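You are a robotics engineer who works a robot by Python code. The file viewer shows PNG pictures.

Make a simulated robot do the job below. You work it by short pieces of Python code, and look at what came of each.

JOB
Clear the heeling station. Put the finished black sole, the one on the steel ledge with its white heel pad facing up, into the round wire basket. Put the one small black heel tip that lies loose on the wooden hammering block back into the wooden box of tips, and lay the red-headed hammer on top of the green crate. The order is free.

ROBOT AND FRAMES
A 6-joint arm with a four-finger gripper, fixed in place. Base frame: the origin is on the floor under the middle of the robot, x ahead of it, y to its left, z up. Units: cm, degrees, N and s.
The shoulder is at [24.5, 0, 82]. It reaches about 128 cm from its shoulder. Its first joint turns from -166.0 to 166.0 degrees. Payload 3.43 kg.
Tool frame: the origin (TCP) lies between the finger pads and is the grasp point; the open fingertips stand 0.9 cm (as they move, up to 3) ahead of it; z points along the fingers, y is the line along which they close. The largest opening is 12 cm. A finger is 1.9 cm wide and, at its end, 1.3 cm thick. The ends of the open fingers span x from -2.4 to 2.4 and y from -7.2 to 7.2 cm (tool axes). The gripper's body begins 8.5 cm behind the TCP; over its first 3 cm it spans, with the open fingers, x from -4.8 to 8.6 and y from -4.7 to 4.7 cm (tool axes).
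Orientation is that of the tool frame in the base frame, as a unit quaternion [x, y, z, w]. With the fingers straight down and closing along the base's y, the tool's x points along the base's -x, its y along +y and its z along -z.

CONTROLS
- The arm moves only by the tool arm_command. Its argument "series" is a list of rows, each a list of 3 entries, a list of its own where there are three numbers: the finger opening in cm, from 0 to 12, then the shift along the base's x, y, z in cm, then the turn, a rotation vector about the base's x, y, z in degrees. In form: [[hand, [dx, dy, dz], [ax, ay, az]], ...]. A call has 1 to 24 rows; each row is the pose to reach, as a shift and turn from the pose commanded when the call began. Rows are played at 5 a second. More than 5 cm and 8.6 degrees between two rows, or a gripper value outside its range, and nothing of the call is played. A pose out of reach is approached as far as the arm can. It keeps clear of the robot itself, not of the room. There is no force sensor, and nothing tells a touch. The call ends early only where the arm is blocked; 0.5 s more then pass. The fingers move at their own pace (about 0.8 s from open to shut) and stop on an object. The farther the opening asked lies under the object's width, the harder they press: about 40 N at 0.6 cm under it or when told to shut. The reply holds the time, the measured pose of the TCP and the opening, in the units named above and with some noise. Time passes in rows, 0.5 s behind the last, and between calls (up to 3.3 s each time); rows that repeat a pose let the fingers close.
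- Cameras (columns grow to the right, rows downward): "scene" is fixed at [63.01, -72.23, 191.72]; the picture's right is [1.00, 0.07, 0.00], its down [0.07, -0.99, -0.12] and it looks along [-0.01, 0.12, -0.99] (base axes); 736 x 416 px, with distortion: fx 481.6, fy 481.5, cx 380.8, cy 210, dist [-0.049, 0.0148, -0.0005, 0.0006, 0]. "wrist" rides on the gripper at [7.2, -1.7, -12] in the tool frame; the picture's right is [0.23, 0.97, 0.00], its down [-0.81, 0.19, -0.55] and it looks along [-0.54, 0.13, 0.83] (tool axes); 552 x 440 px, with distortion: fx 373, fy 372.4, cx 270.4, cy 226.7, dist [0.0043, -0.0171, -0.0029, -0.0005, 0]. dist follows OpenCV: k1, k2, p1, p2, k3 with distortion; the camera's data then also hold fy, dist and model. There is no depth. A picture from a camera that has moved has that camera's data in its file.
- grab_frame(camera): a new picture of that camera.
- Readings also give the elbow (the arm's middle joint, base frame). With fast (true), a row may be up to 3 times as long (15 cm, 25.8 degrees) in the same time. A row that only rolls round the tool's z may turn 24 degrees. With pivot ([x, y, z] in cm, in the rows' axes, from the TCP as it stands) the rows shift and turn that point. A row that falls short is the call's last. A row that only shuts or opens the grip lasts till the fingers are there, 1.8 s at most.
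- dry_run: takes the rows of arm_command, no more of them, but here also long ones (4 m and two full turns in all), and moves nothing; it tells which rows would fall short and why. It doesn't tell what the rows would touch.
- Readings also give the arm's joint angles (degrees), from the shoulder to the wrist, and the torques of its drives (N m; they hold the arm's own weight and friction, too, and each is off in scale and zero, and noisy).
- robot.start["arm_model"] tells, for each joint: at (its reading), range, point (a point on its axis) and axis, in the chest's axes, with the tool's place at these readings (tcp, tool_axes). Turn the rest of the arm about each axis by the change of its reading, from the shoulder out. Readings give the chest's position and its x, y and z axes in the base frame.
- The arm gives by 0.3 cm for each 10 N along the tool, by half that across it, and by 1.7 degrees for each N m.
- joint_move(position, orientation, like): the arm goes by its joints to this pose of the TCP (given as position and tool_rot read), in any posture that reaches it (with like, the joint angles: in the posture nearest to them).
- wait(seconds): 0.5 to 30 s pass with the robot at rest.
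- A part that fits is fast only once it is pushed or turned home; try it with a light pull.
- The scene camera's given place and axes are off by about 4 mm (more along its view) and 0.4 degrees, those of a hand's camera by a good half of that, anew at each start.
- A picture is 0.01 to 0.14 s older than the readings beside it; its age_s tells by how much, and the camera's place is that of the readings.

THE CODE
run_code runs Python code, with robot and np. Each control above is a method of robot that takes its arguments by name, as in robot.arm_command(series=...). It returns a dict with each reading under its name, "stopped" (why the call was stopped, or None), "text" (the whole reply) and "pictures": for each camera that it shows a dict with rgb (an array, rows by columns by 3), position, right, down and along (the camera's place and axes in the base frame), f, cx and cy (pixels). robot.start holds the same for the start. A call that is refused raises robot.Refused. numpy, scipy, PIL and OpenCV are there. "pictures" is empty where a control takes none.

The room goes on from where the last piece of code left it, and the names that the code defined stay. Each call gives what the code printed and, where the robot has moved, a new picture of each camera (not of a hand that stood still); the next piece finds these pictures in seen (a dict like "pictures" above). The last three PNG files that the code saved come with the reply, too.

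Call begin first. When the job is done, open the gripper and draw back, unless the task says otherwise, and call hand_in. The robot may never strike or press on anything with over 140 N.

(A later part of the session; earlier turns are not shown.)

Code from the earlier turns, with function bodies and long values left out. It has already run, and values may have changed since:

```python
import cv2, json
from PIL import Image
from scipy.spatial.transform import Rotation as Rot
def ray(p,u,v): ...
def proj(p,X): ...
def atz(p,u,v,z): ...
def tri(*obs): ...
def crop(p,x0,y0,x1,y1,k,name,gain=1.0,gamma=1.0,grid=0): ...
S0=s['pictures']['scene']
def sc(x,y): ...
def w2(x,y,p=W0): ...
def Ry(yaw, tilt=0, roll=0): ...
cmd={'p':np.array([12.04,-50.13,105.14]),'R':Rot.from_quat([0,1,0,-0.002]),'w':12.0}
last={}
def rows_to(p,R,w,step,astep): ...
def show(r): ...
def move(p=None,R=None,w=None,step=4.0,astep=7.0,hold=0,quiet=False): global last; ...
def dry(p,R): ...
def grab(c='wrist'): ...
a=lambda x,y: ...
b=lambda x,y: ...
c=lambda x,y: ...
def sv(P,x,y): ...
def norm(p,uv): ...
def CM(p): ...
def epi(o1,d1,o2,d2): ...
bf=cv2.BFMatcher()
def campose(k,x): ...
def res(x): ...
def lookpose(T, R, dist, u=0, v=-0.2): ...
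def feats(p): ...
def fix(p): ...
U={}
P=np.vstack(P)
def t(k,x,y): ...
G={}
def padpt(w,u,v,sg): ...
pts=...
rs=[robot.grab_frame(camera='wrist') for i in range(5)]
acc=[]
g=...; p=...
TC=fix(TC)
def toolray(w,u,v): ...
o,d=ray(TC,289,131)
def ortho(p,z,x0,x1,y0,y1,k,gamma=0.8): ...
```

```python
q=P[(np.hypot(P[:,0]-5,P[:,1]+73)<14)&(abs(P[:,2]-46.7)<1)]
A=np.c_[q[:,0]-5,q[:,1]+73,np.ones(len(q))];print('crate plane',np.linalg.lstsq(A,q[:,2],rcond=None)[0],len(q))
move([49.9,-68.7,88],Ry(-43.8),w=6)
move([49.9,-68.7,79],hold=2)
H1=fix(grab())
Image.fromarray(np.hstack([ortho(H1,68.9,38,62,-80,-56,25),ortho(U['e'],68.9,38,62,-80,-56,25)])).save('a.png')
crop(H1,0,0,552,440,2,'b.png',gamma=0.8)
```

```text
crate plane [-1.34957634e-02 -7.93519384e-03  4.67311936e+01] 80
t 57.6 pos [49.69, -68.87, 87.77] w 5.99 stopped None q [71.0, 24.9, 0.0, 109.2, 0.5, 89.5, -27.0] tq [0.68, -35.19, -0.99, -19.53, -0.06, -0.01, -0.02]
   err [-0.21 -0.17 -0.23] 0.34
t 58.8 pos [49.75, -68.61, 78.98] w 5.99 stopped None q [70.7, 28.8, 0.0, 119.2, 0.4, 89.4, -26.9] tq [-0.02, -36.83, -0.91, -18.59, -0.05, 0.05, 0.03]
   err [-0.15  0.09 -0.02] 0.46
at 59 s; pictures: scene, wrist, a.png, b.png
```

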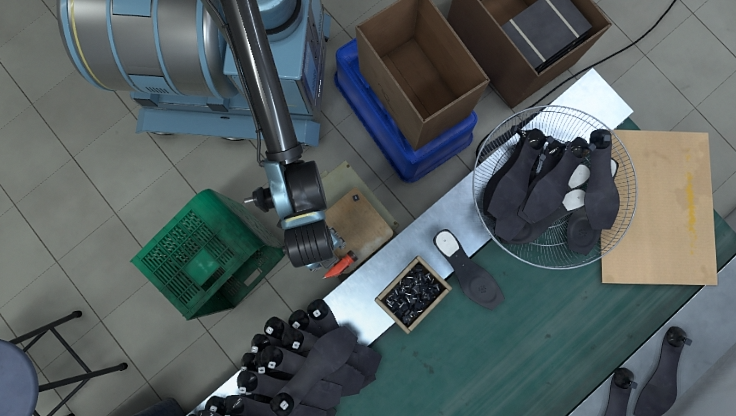

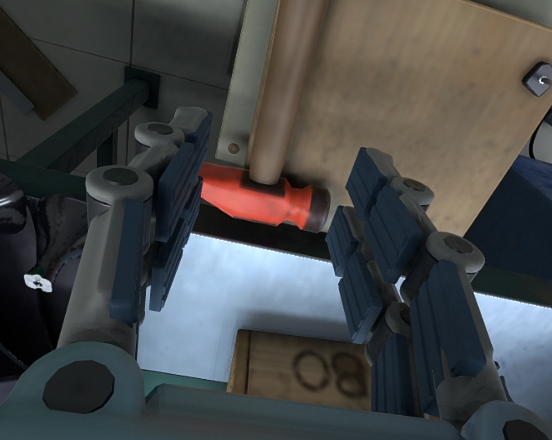

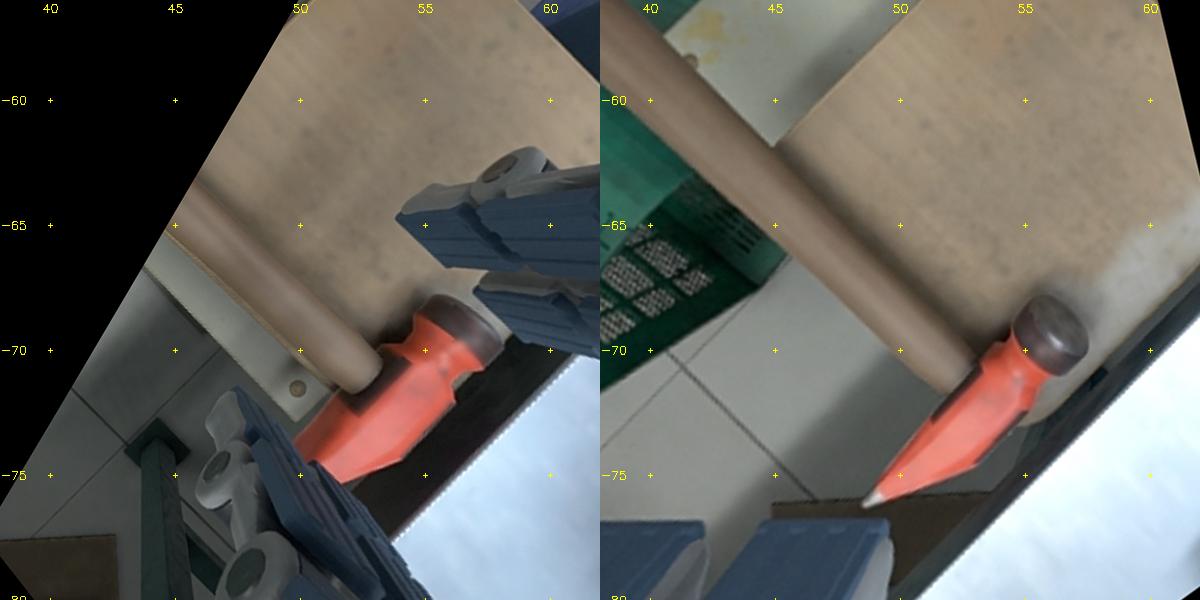

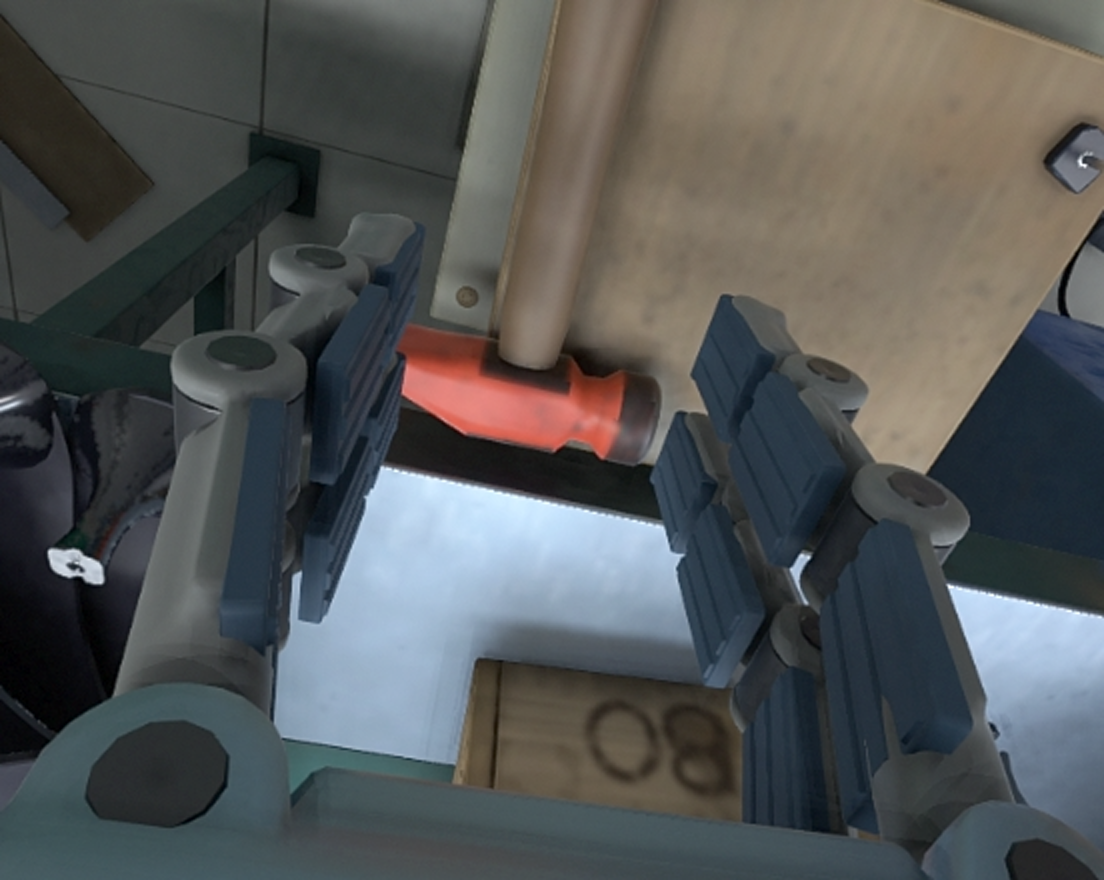

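```python
def settle(p,R=None,tol=0.06,n=2):
    # nudge the command so that the measured position meets p
    r=last
    for i in range(n):
        e=np.array(p)-np.array(r['position'])
        if np.linalg.norm(e)<tol: break
        r=move(cmd['p']+np.clip(e,-0.4,0.4),hold=2,quiet=True)
    show(r);return r
move([50.2,-68.75,73.5],w=5.5,step=2)
move([50.2,-68.75,70.95],step=1,hold=2)
settle([50.2,-68.75,70.95],tol=0.15)
H2=fix(grab());crop(H2,0,0,552,440,2,'b.png',gamma=0.8)
```

```text
t 60.0 pos [50.01, -68.72, 73.57] w 5.42 stopped None q [70.6, 32.4, 0.0, 125.3, 0.8, 89.3, -26.8] tq [0.08, -37.89, -0.55, -17.57, -0.02, -0.02, 0.0]
   err [-0.19  0.03  0.07] 0.51
t 61.0 pos [50.07, -68.81, 70.94] w 5.42 stopped None q [70.6, 34.1, 0.0, 128.2, 0.8, 89.3, -26.8] tq [0.74, -38.4, -0.75, -17.16, -0.05, 0.11, -0.06]
   err [-0.13 -0.06 -0.01] 0.51
t 61.0 pos [50.07, -68.81, 70.94] w 5.42 stopped None q [70.6, 34.1, 0.0, 128.2, 0.8, 89.3, -26.8] tq [0.74, -38.4, -0.75, -17.16, -0.05, 0.11, -0.06]
at 61 s; pictures: scene, wrist, b.png
```

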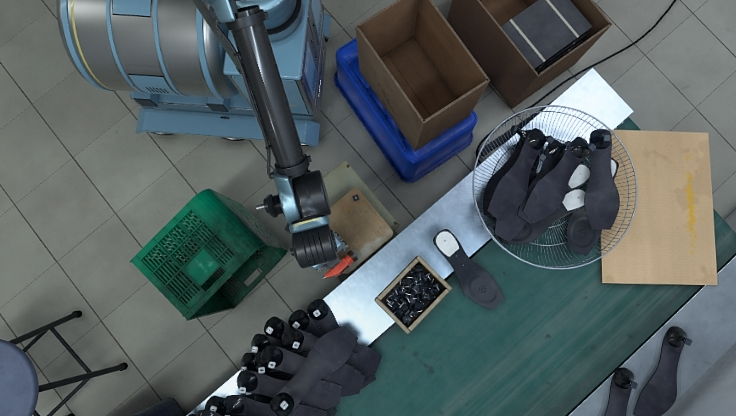

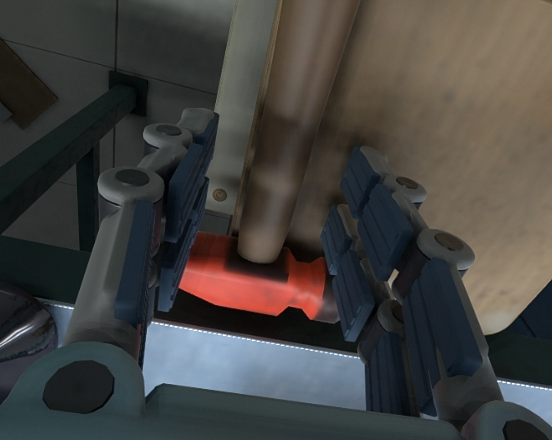

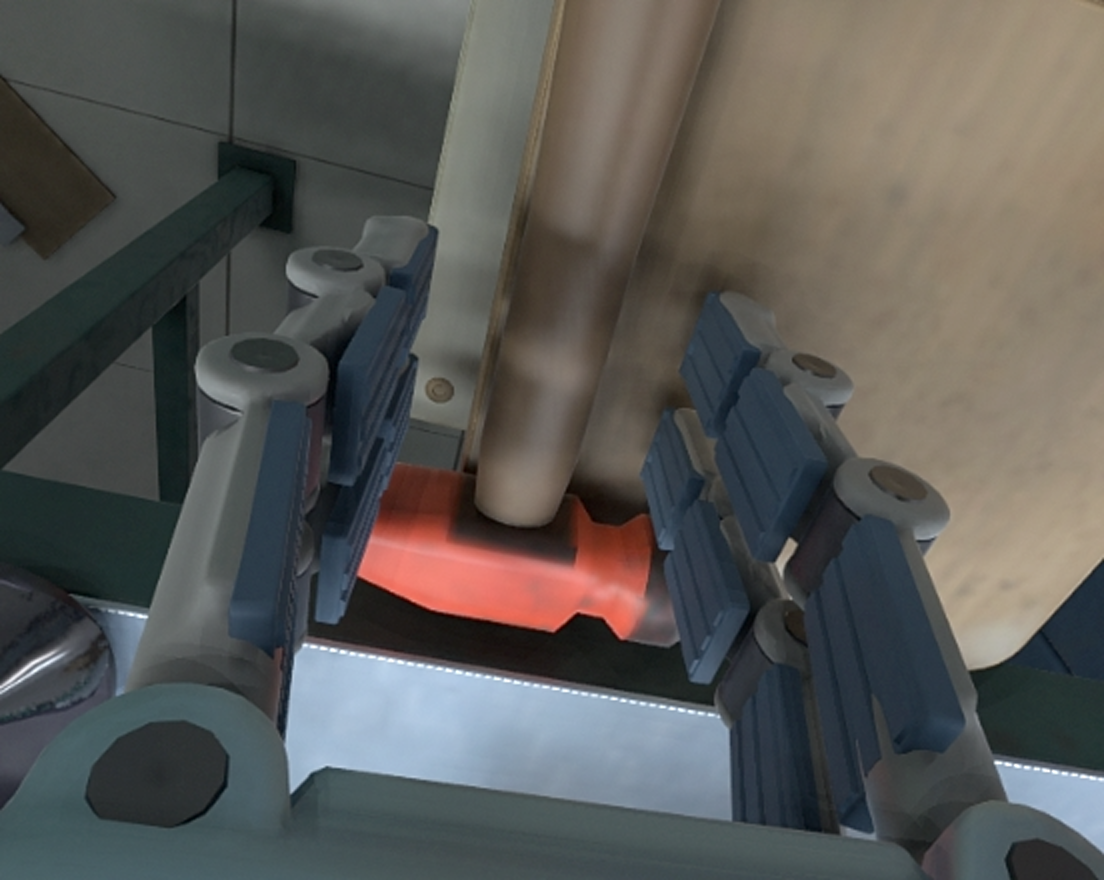

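```python
r=robot.arm_command(series=[[w,[0,0,0],[0,0,0]] for w in (4.5,3.6,3.0,2.5,2.0,1.2,0,0,0)]);cmd['w']=0;last=r;show(r)
H3=fix(grab())
move(cmd['p']+[0,0,2.5],step=0.6,hold=2)
H4=fix(grab())
Image.fromarray(np.hstack([H3['rgb'],H4['rgb']])).resize((1656,660),Image.LANCZOS).save('a.png')
```

```text
t 64.2 pos [50.11, -68.82, 70.93] w 2.29 stopped None q [70.5, 34.2, 0.0, 128.2, 0.5, 89.3, -26.7] tq [0.9, -37.71, -0.62, -17.24, -0.23, 0.03, 0.08]
t 65.7 pos [50.04, -68.8, 73.24] w 2.29 stopped None q [70.6, 32.6, 0.0, 125.4, 0.7, 89.7, -26.7] tq [1.01, -38.82, -0.65, -19.14, -0.04, -0.04, 0.02]
   err [-0.16 -0.05 -0.21] 0.01
at 66 s; pictures: scene, wrist, a.png
```

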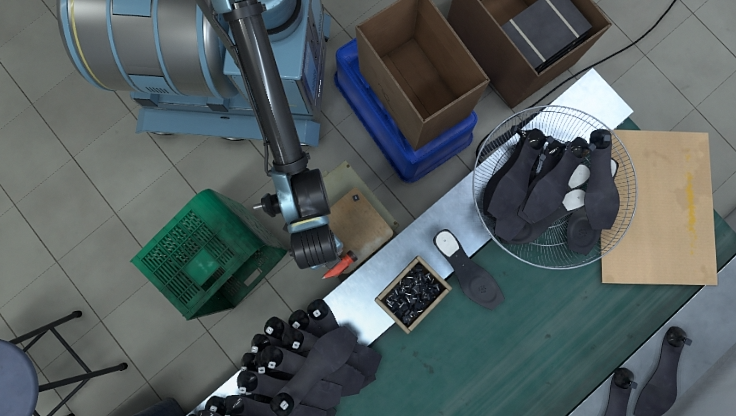

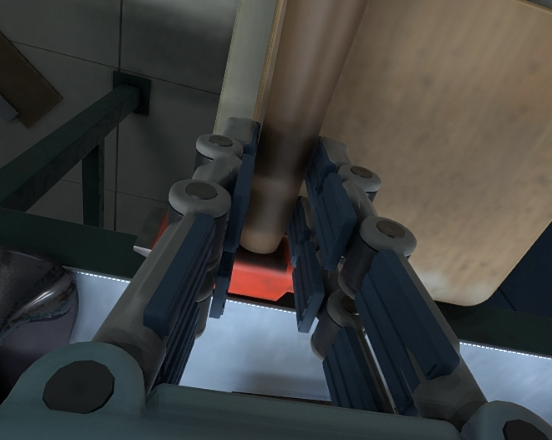

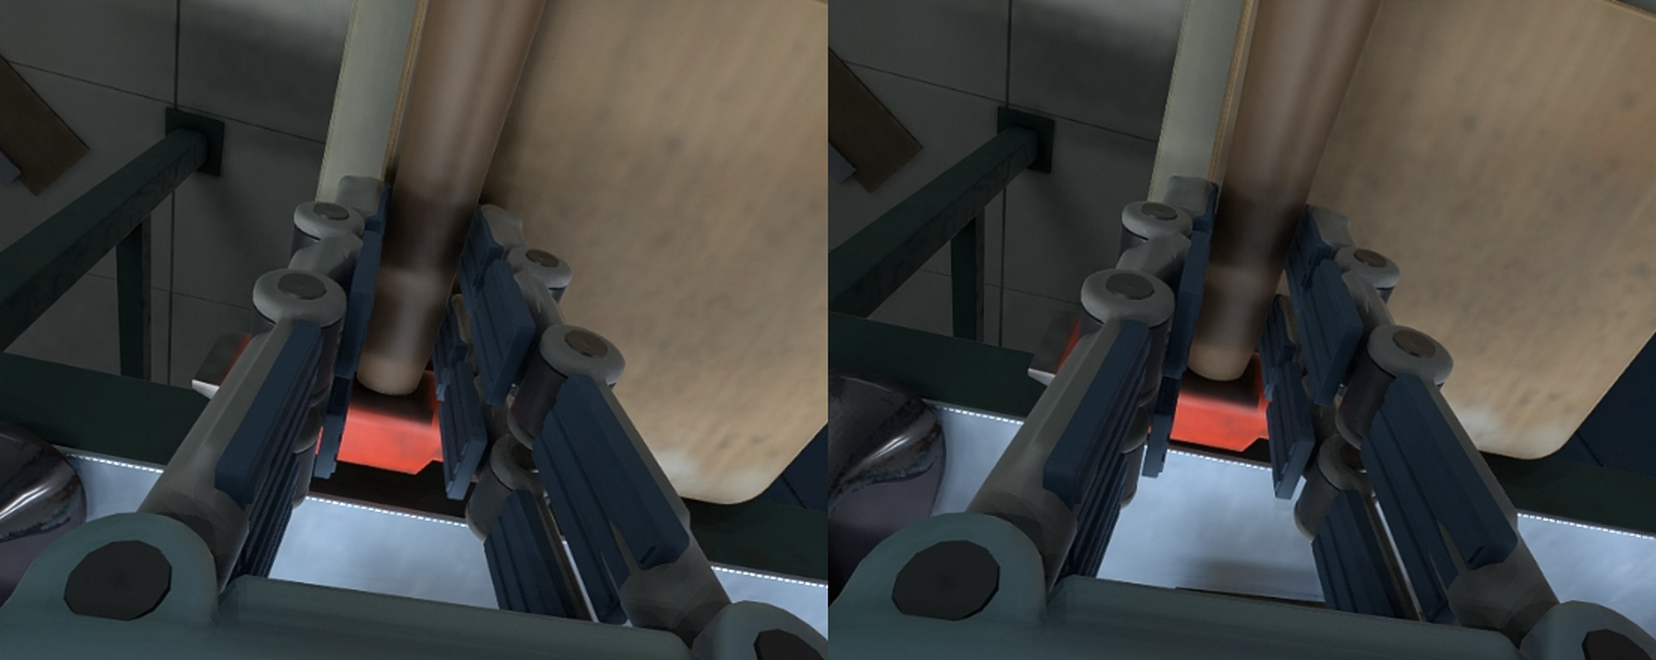

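```python
H5=fix(grab())
move(cmd['p']+[1.8,3.2,0],step=0.8,hold=2)
H6=fix(grab())
robot.wait(seconds=3)
H7=fix(grab())
Image.fromarray(np.hstack([cv2.resize(h['rgb'][100:340,120:360],None,fx=1.7,fy=1.7,interpolation=cv2.INTER_CUBIC) for h in (H4,H5,H6,H7)])).save('a.png')
```

```text
t 67.2 pos [51.88, -65.46, 73.51] w 2.29 stopped None q [68.3, 30.3, 0.0, 127.0, 0.6, 89.6, -24.5] tq [0.45, -36.88, -0.78, -19.23, 0.14, -0.05, -0.06]
   err [-0.12  0.09  0.06] 0.01
at 70 s; pictures: scene, wrist, a.png
```

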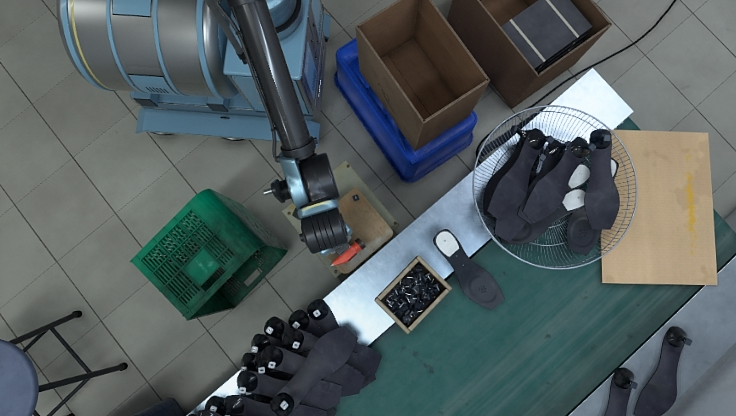

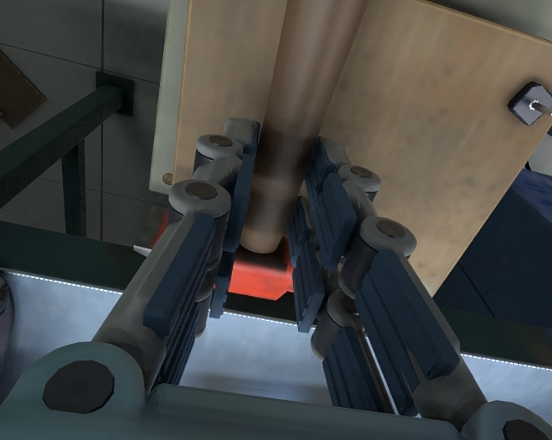

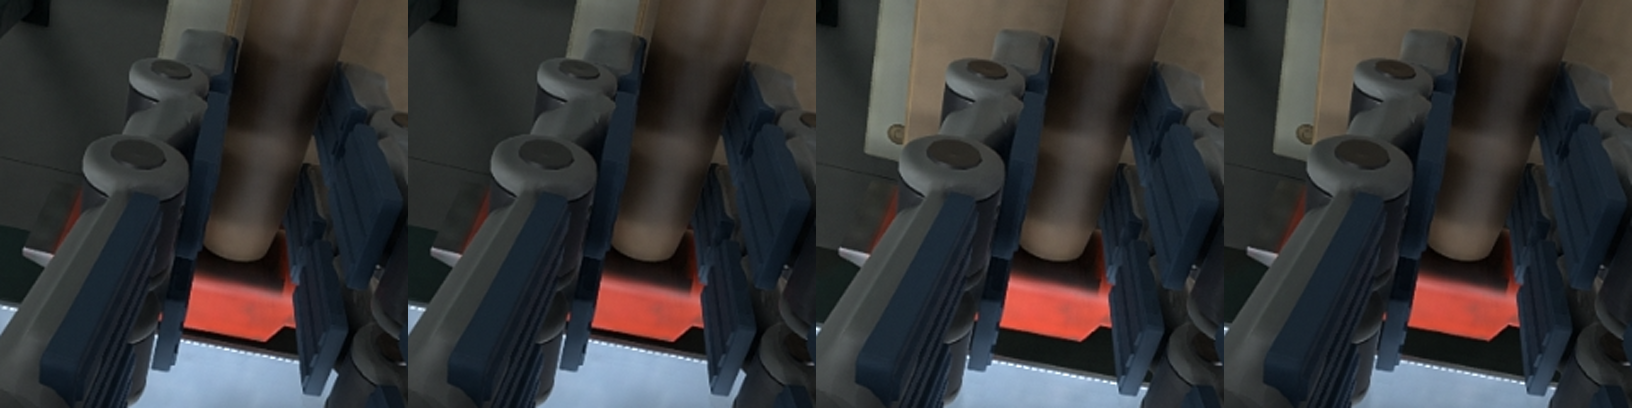

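```python
def smooth(p,R=None,w=None,vmax=2.0,amax=4.0,hold=1,quiet=False):
    # eased move, split into calls of at most 23 rows
    global last
    p=np.array(p,float);R=cmd['R'] if R is None else R;w=cmd['w'] if w is None else w
    dp=p-cmd['p'];rv=(R*cmd['R'].inv()).as_rotvec(degrees=True)
    N=max(3,int(np.ceil(1.57*max(np.linalg.norm(dp)/vmax,np.linalg.norm(rv)/amax))))
    seg=int(np.ceil(N/(24-hold)));n=int(np.ceil(N/seg))
    for j in range(seg):
        sN=[(1-np.cos(np.pi*(i+1)/n))/2/seg for i in range(n)]+[1/seg]*hold
        r=robot.arm_command(series=[[float(w),(dp*a).tolist(),(rv*a).tolist()] for a in sN]);last=r
        cmd['p']=cmd['p']+dp/seg;cmd['R']=Rot.from_rotvec(rv/seg,degrees=True)*cmd['R'];cmd['w']=w
        err=np.array(r['position'])-cmd['p']; ea=(Rot.from_quat(r['tool_rot'])*cmd['R'].inv()).magnitude()*57.3
        if r['stopped'] or np.linalg.norm(err)>1.0 or ea>3:
            print('!!! deviation',err.round(2),round(ea,1),r['text']);raise RuntimeError('stopped')
    if not quiet: show(r);print('   err',err.round(2),round(ea,2))
    return r
dry([2.7,-73.7,50],Ry(-173))
smooth([50,-65,77],vmax=1)
smooth([22,-70,76])
H8=fix(grab())
smooth([5,-73.5,62],Ry(-100))
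H9=fix(grab())
smooth([2.7,-73.7,58],Ry(-173))
H10=fix(grab())
Image.fromarray(np.hstack([cv2.resize(h['rgb'][100:340,120:360],None,fx=1.7,fy=1.7,interpolation=cv2.INTER_CUBIC) for h in (H7,H8,H9,H10)])).save('a.png')
```

```text
every row is in reach
t 72.0 pos [49.81, -65.08, 77.05] w 2.29 stopped None q [69.7, 26.8, 0.0, 123.7, 0.6, 89.6, -25.8] tq [-1.14, -35.32, -0.86, -19.46, 0.02, -0.1, 0.04]
   err [-0.19 -0.08  0.05] 0.01
t 76.9 pos [21.77, -70.12, 76.11] w 2.29 stopped None q [93.2, 28.5, 0.0, 124.7, 0.7, 89.9, -49.4] tq [0.47, -36.73, -0.92, -19.76, 0.19, -0.12, 0.0]
   err [-0.23 -0.12  0.11] 0.01
t 81.8 pos [4.79, -73.46, 61.88] w 2.29 stopped None q [105.8, 44.6, 0.0, 134.8, 0.8, 90.1, -5.8] tq [0.44, -42.74, -0.49, -17.71, 0.04, 0.06, -0.02]
   err [-0.21  0.04 -0.12] 0.13
t 88.6 pos [2.59, -73.7, 58.02] w 2.29 stopped None q [107.2, 48.7, 0.0, 137.6, 0.3, 90.2, 65.5] tq [1.55, -45.47, -0.5, -16.59, -0.07, -0.08, -0.03]
   err [-0.11 -0.    0.02] 0.48
at 89 s; pictures: scene, wrist, a.png
```

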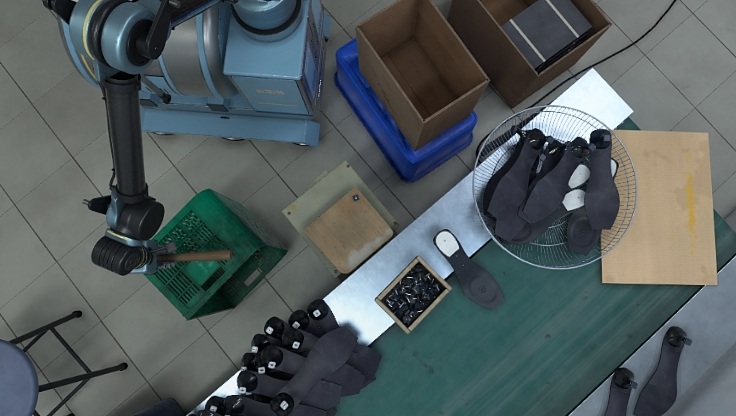

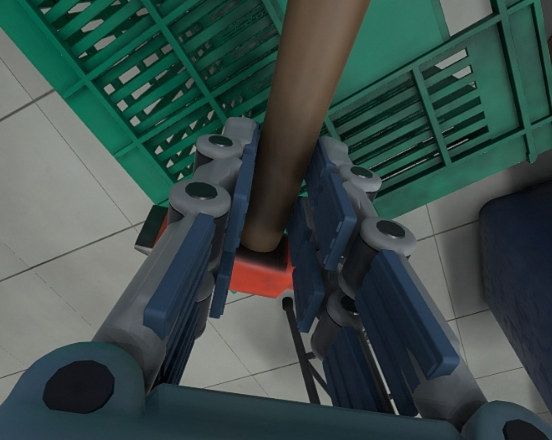

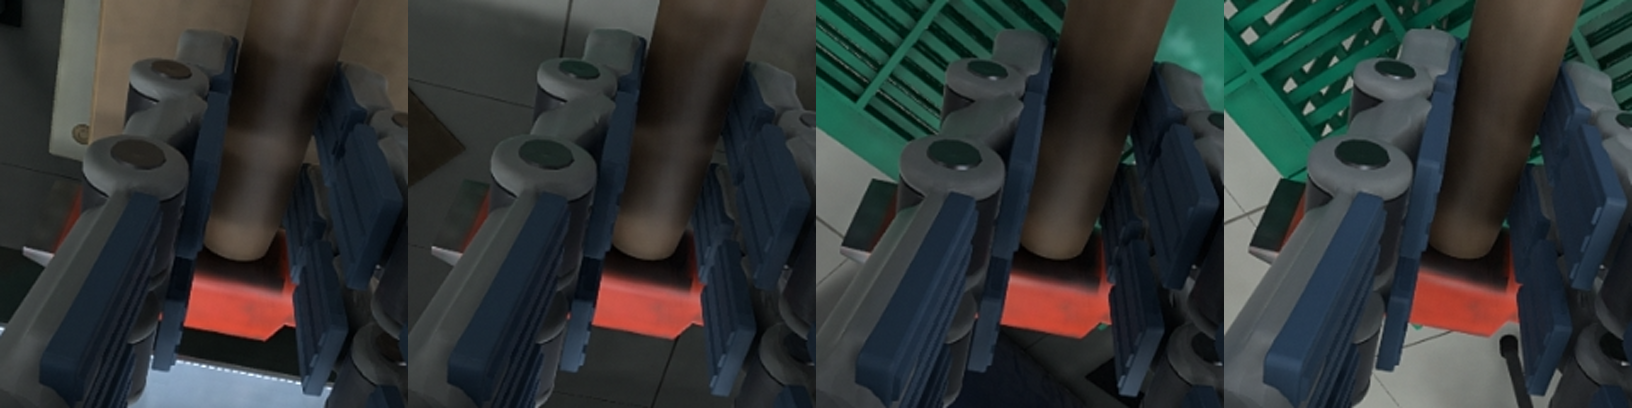

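```python
def pairpts(p1,p2,m1=None):
    f1=feats(p1);f2=feats(p2)
    m=[x for x,y in bf.knnMatch(f1[1],f2[1],k=2) if x.distance<0.75*y.distance]
    d1=norm(p1,f1[0][[x.queryIdx for x in m]])@CM(p1).T;d2=norm(p2,f2[0][[x.trainIdx for x in m]])@CM(p2).T
    e,t1,t2,nn=epi(p1['position'],d1,p2['position'],d2);ok=(abs(e)<1.5)&(nn>0.1)&(t1>5)
    return (p1['position']+d1*t1[:,None])[ok]
smooth([2.7,-73.7,52.5],vmax=1)
H11=fix(grab())
for pa,pb in ((H9,H10),(H10,U['g']),(H10,U['f']),(H11,H10),(H9,U['g'])):
    q=pairpts(pa,pb);q=q[(np.hypot(q[:,0]-5,q[:,1]+73)<18)&(abs(q[:,2]-47)<2)]
    if len(q):print(len(q),np.percentile(q[:,2],[10,50,90]).round(2))
hs=[H11]
for z in (51.5,51.0,50.6):
    move([2.7,-73.7,z],step=0.4,hold=2);hs.append(fix(grab()))
Image.fromarray(np.hstack([cv2.resize(h['rgb'][100:340,120:360],None,fx=1.7,fy=1.7,interpolation=cv2.INTER_CUBIC) for h in hs])).save('a.png')
```

```text
t 90.9 pos [2.53, -73.69, 52.47] w 2.29 stopped None q [107.2, 53.4, 0.0, 142.1, 0.3, 90.1, 65.5] tq [0.94, -45.29, -0.78, -15.6, 0.01, -0.17, 0.03]
   err [-0.17  0.01 -0.03] 0.48
1 [47.41 47.41 47.41]
5 [46.23 46.56 47.17]
1 [45.83 45.83 45.83]
10 [45.37 46.99 48.58]
3 [46.79 46.82 48.32]
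t 92.0 pos [2.64, -73.67, 51.61] w 2.29 stopped None q [107.1, 54.2, 0.0, 142.8, -0.1, 90.1, 65.6] tq [1.68, -44.86, -0.41, -13.71, 0.15, 0.1, -0.01]
   err [-0.06  0.03  0.11] 0.98
t 92.9 pos [2.53, -73.62, 51.13] w 2.29 stopped None q [107.0, 54.4, 0.0, 143.2, -0.1, 89.8, 65.7] tq [3.01, -41.26, -0.22, -13.17, -0.31, -0.21, -0.01]
   err [-0.17  0.08  0.13] 0.98
t 93.6 pos [2.62, -73.66, 50.82] w 2.29 stopped None q [107.0, 54.8, 0.0, 143.5, 0.0, 89.9, 65.6] tq [2.68, -43.63, 0.05, -13.6, -0.42, -0.13, 0.05]
   err [-0.08  0.04  0.22] 0.92
at 94 s; pictures: scene, wrist, a.png
```

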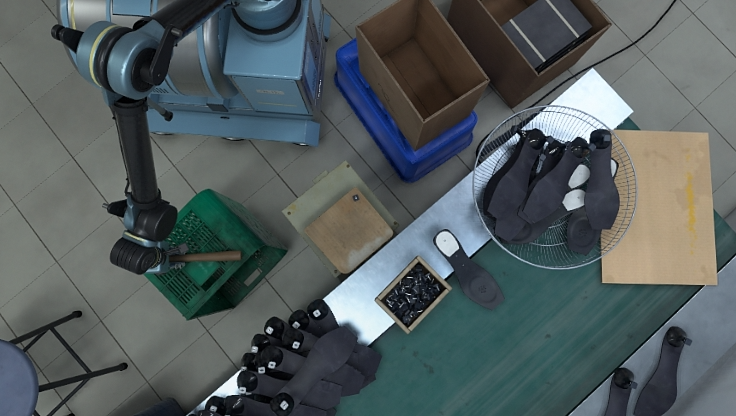

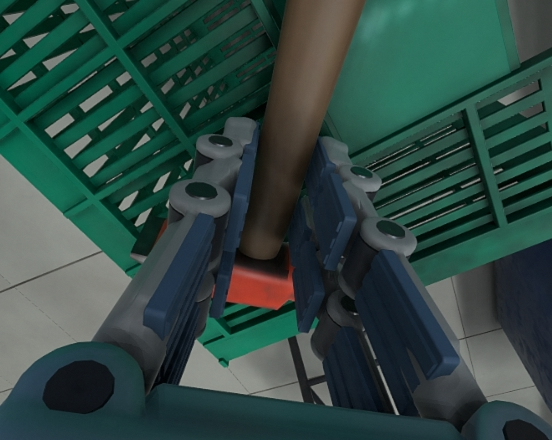

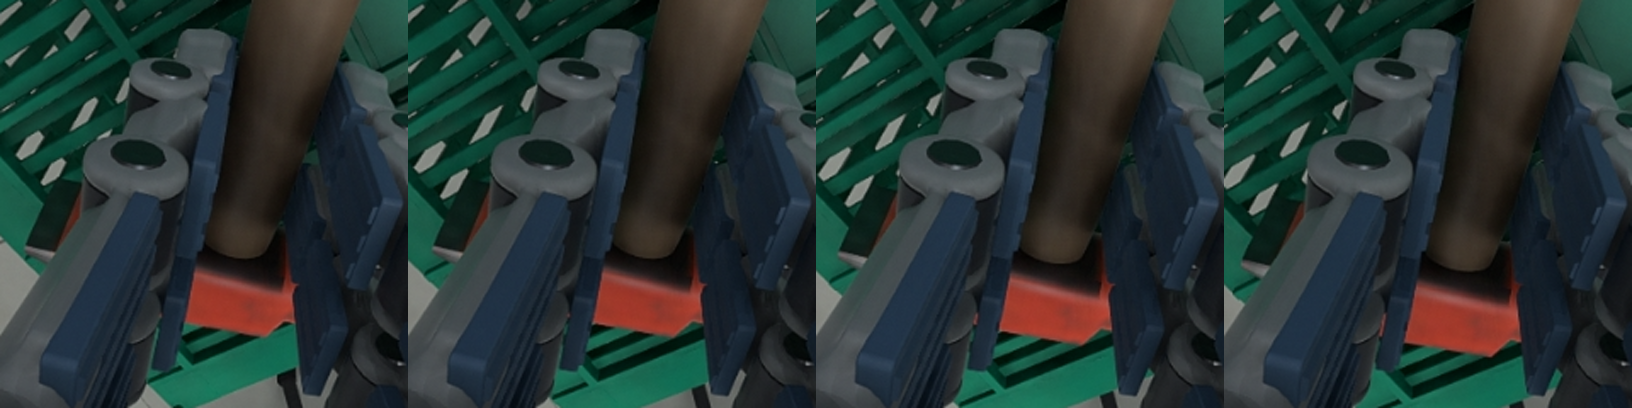

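```python
move([2.7,-73.7,50.42],step=0.2,hold=2)
h1=fix(grab())
r=robot.arm_command(series=[[w,[0,0,0],[0,0,0]] for w in (1.5,2.0,2.4,2.8,3.2,3.6,4.2,5,5.5,5.5)]);cmd['w']=5.5;last=r;show(r)
h2=fix(grab())
smooth([2.7,-73.7,58],vmax=1.2)
h3=fix(grab())
smooth([12,-73,72],w=12,vmax=3)
h4=fix(grab())
Image.fromarray(np.vstack([np.hstack([h1['rgb'],h2['rgb']]),np.hstack([h3['rgb'],h4['rgb']])])).save('a.png')
```

```text
t 94.3 pos [2.68, -73.67, 50.66] w 2.29 stopped None q [107.0, 55.0, 0.0, 143.6, 0.0, 89.9, 65.7] tq [2.5, -43.1, -0.3, -13.34, -0.35, 0.01, 0.0]
   err [-0.02  0.03  0.24] 0.87
t 97.7 pos [2.49, -73.74, 50.39] w 5.47 stopped None q [107.3, 55.3, 0.0, 143.7, 0.7, 90.1, 65.7] tq [0.61, -44.64, -0.38, -13.81, -0.05, -0.01, 0.08]
t 100.0 pos [2.7, -73.74, 57.94] w 5.47 stopped None q [107.3, 48.6, 0.0, 137.5, 0.6, 90.1, 65.6] tq [0.16, -43.49, -1.08, -15.0, -0.02, 0.14, 0.08]
   err [ 0.   -0.04 -0.06] 0.2
t 102.2 pos [11.89, -73.09, 72.01] w 11.98 stopped None q [100.8, 35.3, 0.0, 126.3, 0.5, 90.0, 72.2] tq [0.37, -37.76, -0.84, -16.74, 0.09, 0.15, 0.12]
   err [-0.11 -0.09  0.01] 0.43
at 102 s; pictures: scene, wrist, a.png
```

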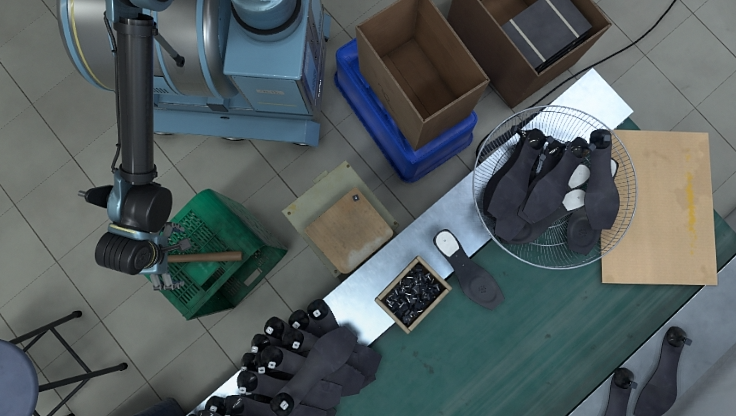

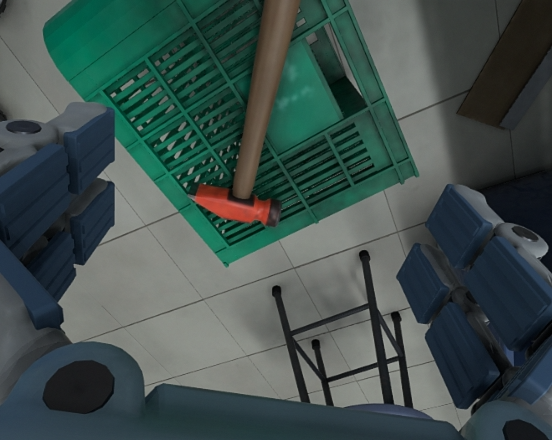

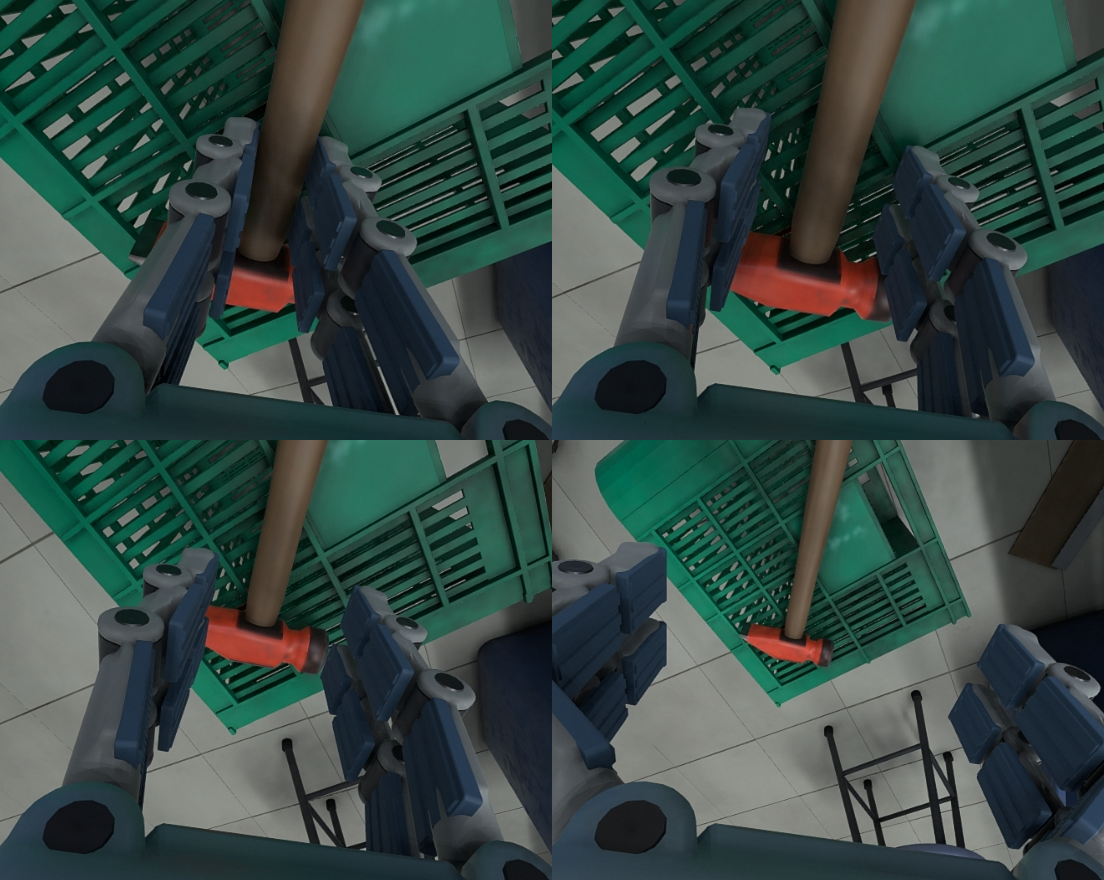

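```python
move([25,-68,85],Ry(-120))
Rt=Ry(26.4);tip=np.array([55.59,-54.16,67.63]);gp=tip-Rt.apply([1.45,0,0]);print(gp)
move([gp[0],gp[1],85],Rt,w=3.0)
smooth([gp[0],gp[1],74],vmax=2,hold=2)
settle([gp[0],gp[1],74],tol=0.1)
T1=fix(grab());crop(T1,150,20,420,260,4,'a.png',gamma=0.8,grid=20)
print(proj(T1,[55.59,-54.16,68.17]),proj(T1,[55.6,-54.16,69.47]))
```

```text
t 104.5 pos [24.94, -67.96, 85.11] w 11.98 stopped None q [90.7, 21.1, 0.0, 115.2, 0.4, 89.9, 29.3] tq [1.35, -32.13, -0.87, -19.33, 0.01, -0.01, 0.0]
   err [-0.06  0.04  0.11] 0.46
[ 56.88878205 -53.51527899  67.63      ]
t 109.0 pos [56.89, -53.46, 84.9] w 2.94 stopped None q [60.0, 14.4, 0.0, 117.2, 0.8, 89.4, -86.5] tq [1.06, -27.92, -1.16, -18.12, -0.14, -0.12, -0.02]
   err [ 0.    0.06 -0.1 ] 0.18
t 111.3 pos [56.87, -53.48, 73.95] w 2.94 stopped None q [60.0, 21.9, 0.0, 131.4, 0.9, 89.4, -86.3] tq [0.1, -30.24, -0.94, -16.73, -0.05, 0.14, 0.09]
   err [-0.02  0.04 -0.05] 0.4
t 111.3 pos [56.87, -53.48, 73.95] w 2.94 stopped None q [60.0, 21.9, 0.0, 131.4, 0.9, 89.4, -86.3] tq [0.1, -30.24, -0.94, -16.73, -0.05, 0.14, 0.09]
[[282.34967277 125.02518026]] [[282.77854662 134.78088938]]
at 111 s; pictures: scene, wrist, a.png
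```

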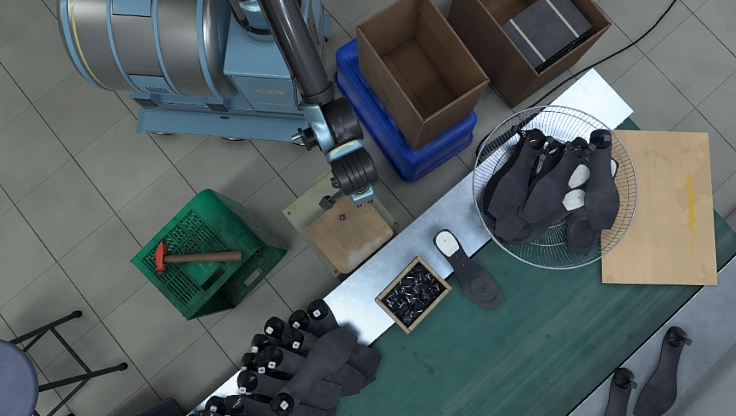

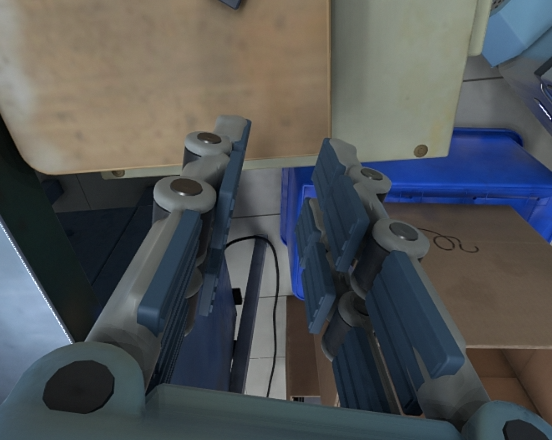

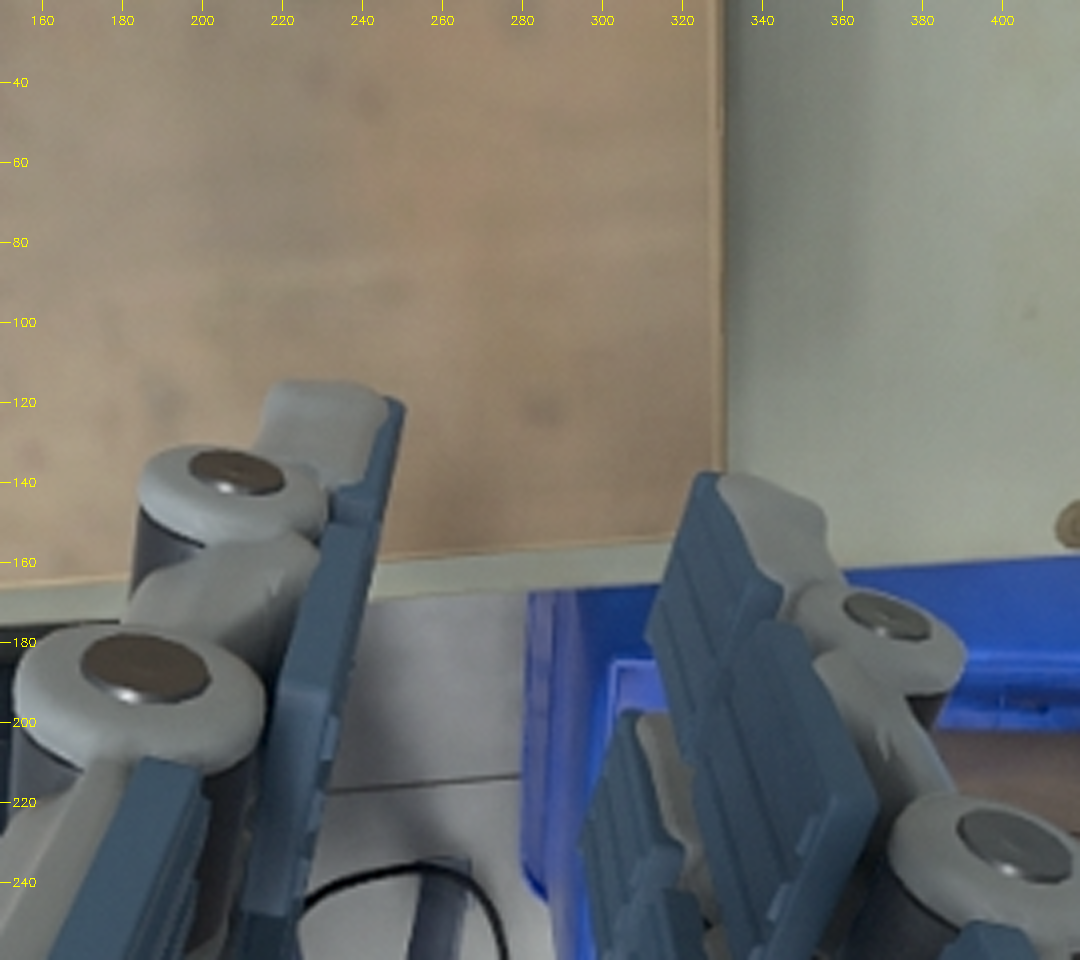

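```python
Sa=seen['scene']
smooth([56.9,-53.5,80],vmax=2)
smooth([52,-58,80],vmax=2,hold=2);T2=fix(grab())
smooth([50,-60,82],Ry(-30),vmax=2,amax=6,hold=2);T3=fix(grab())
Sb=grab('scene')
Image.fromarray(np.hstack([T2['rgb'],T3['rgb']])).save('a.png')
Image.fromarray(np.hstack([ortho(T2,68.15,46,60,-65,-51,40),ortho(T3,68.15,46,60,-65,-51,40)])).save('b.png')
d=np.abs(Sb['rgb'].astype(int)-S0['rgb'].astype(int)).max(2);Image.fromarray(np.clip(d*4,0,255).astype(np.uint8)).resize((1472,832)).save('c.png')
```

```text
t 112.8 pos [56.78, -53.47, 79.93] w 2.94 stopped None q [60.1, 17.3, 0.0, 123.8, 0.9, 89.4, -86.4] tq [0.59, -28.89, -0.92, -17.3, 0.0, -0.06, -0.01]
   err [-0.12  0.03 -0.07] 0.4
t 114.6 pos [51.9, -57.93, 79.88] w 2.94 stopped None q [66.0, 19.3, 0.0, 123.1, 1.0, 89.5, -92.3] tq [-0.04, -30.41, -0.76, -18.12, -0.04, -0.13, 0.08]
   err [-0.1   0.07 -0.12] 0.4
t 118.1 pos [49.79, -59.86, 81.86] w 2.94 stopped None q [68.2, 19.0, 0.0, 120.2, 0.7, 89.5, -38.2] tq [0.21, -30.22, -0.75, -18.64, -0.03, -0.03, -0.02]
   err [-0.21  0.14 -0.14] 0.26
at 118 s; pictures: scene, wrist, a.png, b.png, c.png
```

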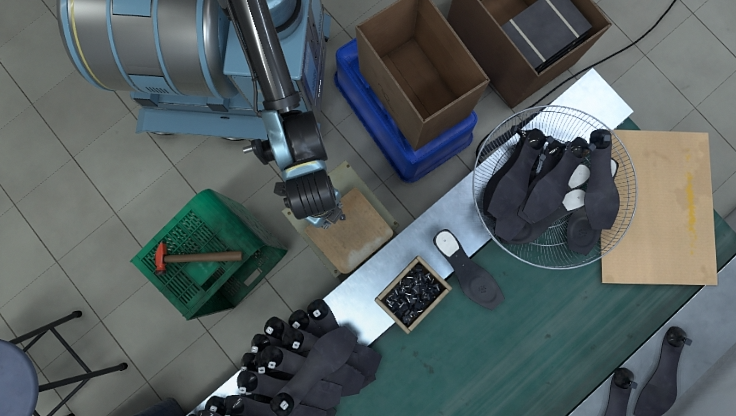

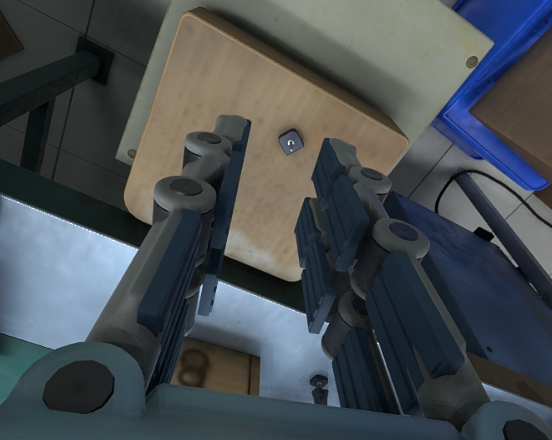

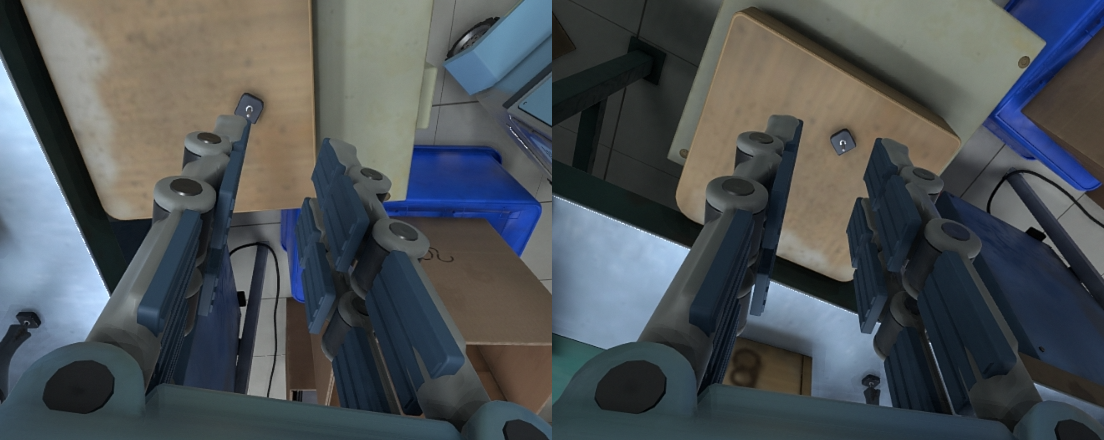

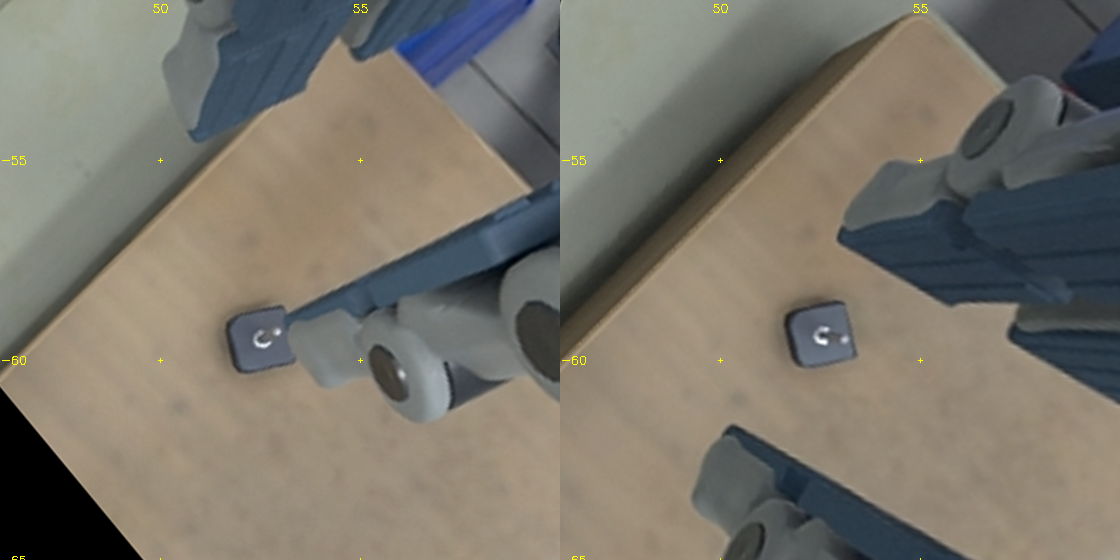

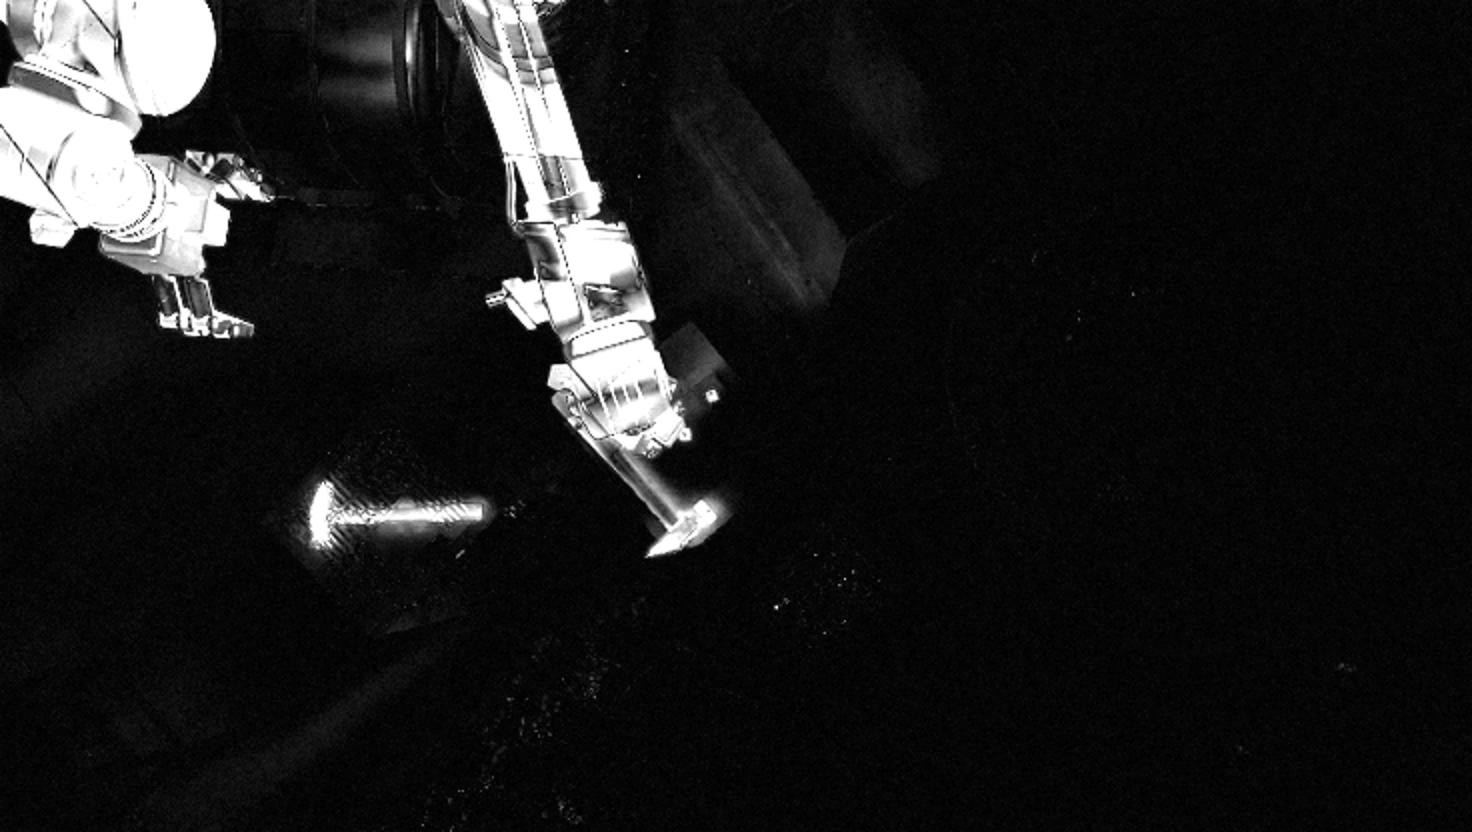

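```python
Rt=Ry(11.5);tip=np.array([52.57,-59.42,67.63]);gp=tip-Rt.apply([1.45,0,0]);print(gp)
smooth([gp[0],gp[1],80],Rt,amax=6)
smooth([gp[0],gp[1],73.5],vmax=1.5,hold=2)
settle([gp[0],gp[1],73.5],tol=0.1)
T4=fix(grab());crop(T4,150,20,420,260,4,'a.png',gamma=0.8,grid=20)
print(proj(T4,[52.57,-59.42,68.17]),proj(T4,[52.57,-59.42,69.47]))
Image.fromarray(ortho(T4,68.15,49,57,-63,-55,80)).save('b.png')
```

```text
[ 53.99089082 -59.1309165   67.63      ]
t 120.8 pos [53.97, -59.11, 79.97] w 2.94 stopped None q [64.7, 21.1, 0.0, 122.1, 0.7, 89.4, -76.2] tq [0.92, -31.12, -0.77, -17.93, -0.04, 0.18, 0.08]
   err [-0.02  0.02 -0.03] 0.16
t 122.6 pos [53.89, -59.16, 73.5] w 2.94 stopped None q [64.7, 25.6, 0.0, 130.1, 0.8, 89.4, -76.1] tq [1.12, -32.97, -0.75, -16.54, 0.07, 0.08, 0.08]
   err [-0.1  -0.03  0.  ] 0.21
t 124.0 pos [54.07, -59.07, 73.43] w 2.94 stopped None q [64.4, 25.6, 0.0, 130.0, 0.7, 89.4, -75.8] tq [0.54, -32.52, -0.92, -16.7, 0.13, 0.03, -0.04]
[[280.64304641 121.50340211]] [[281.12855896 131.12701741]]
at 124 s; pictures: scene, wrist, a.png, b.png
```

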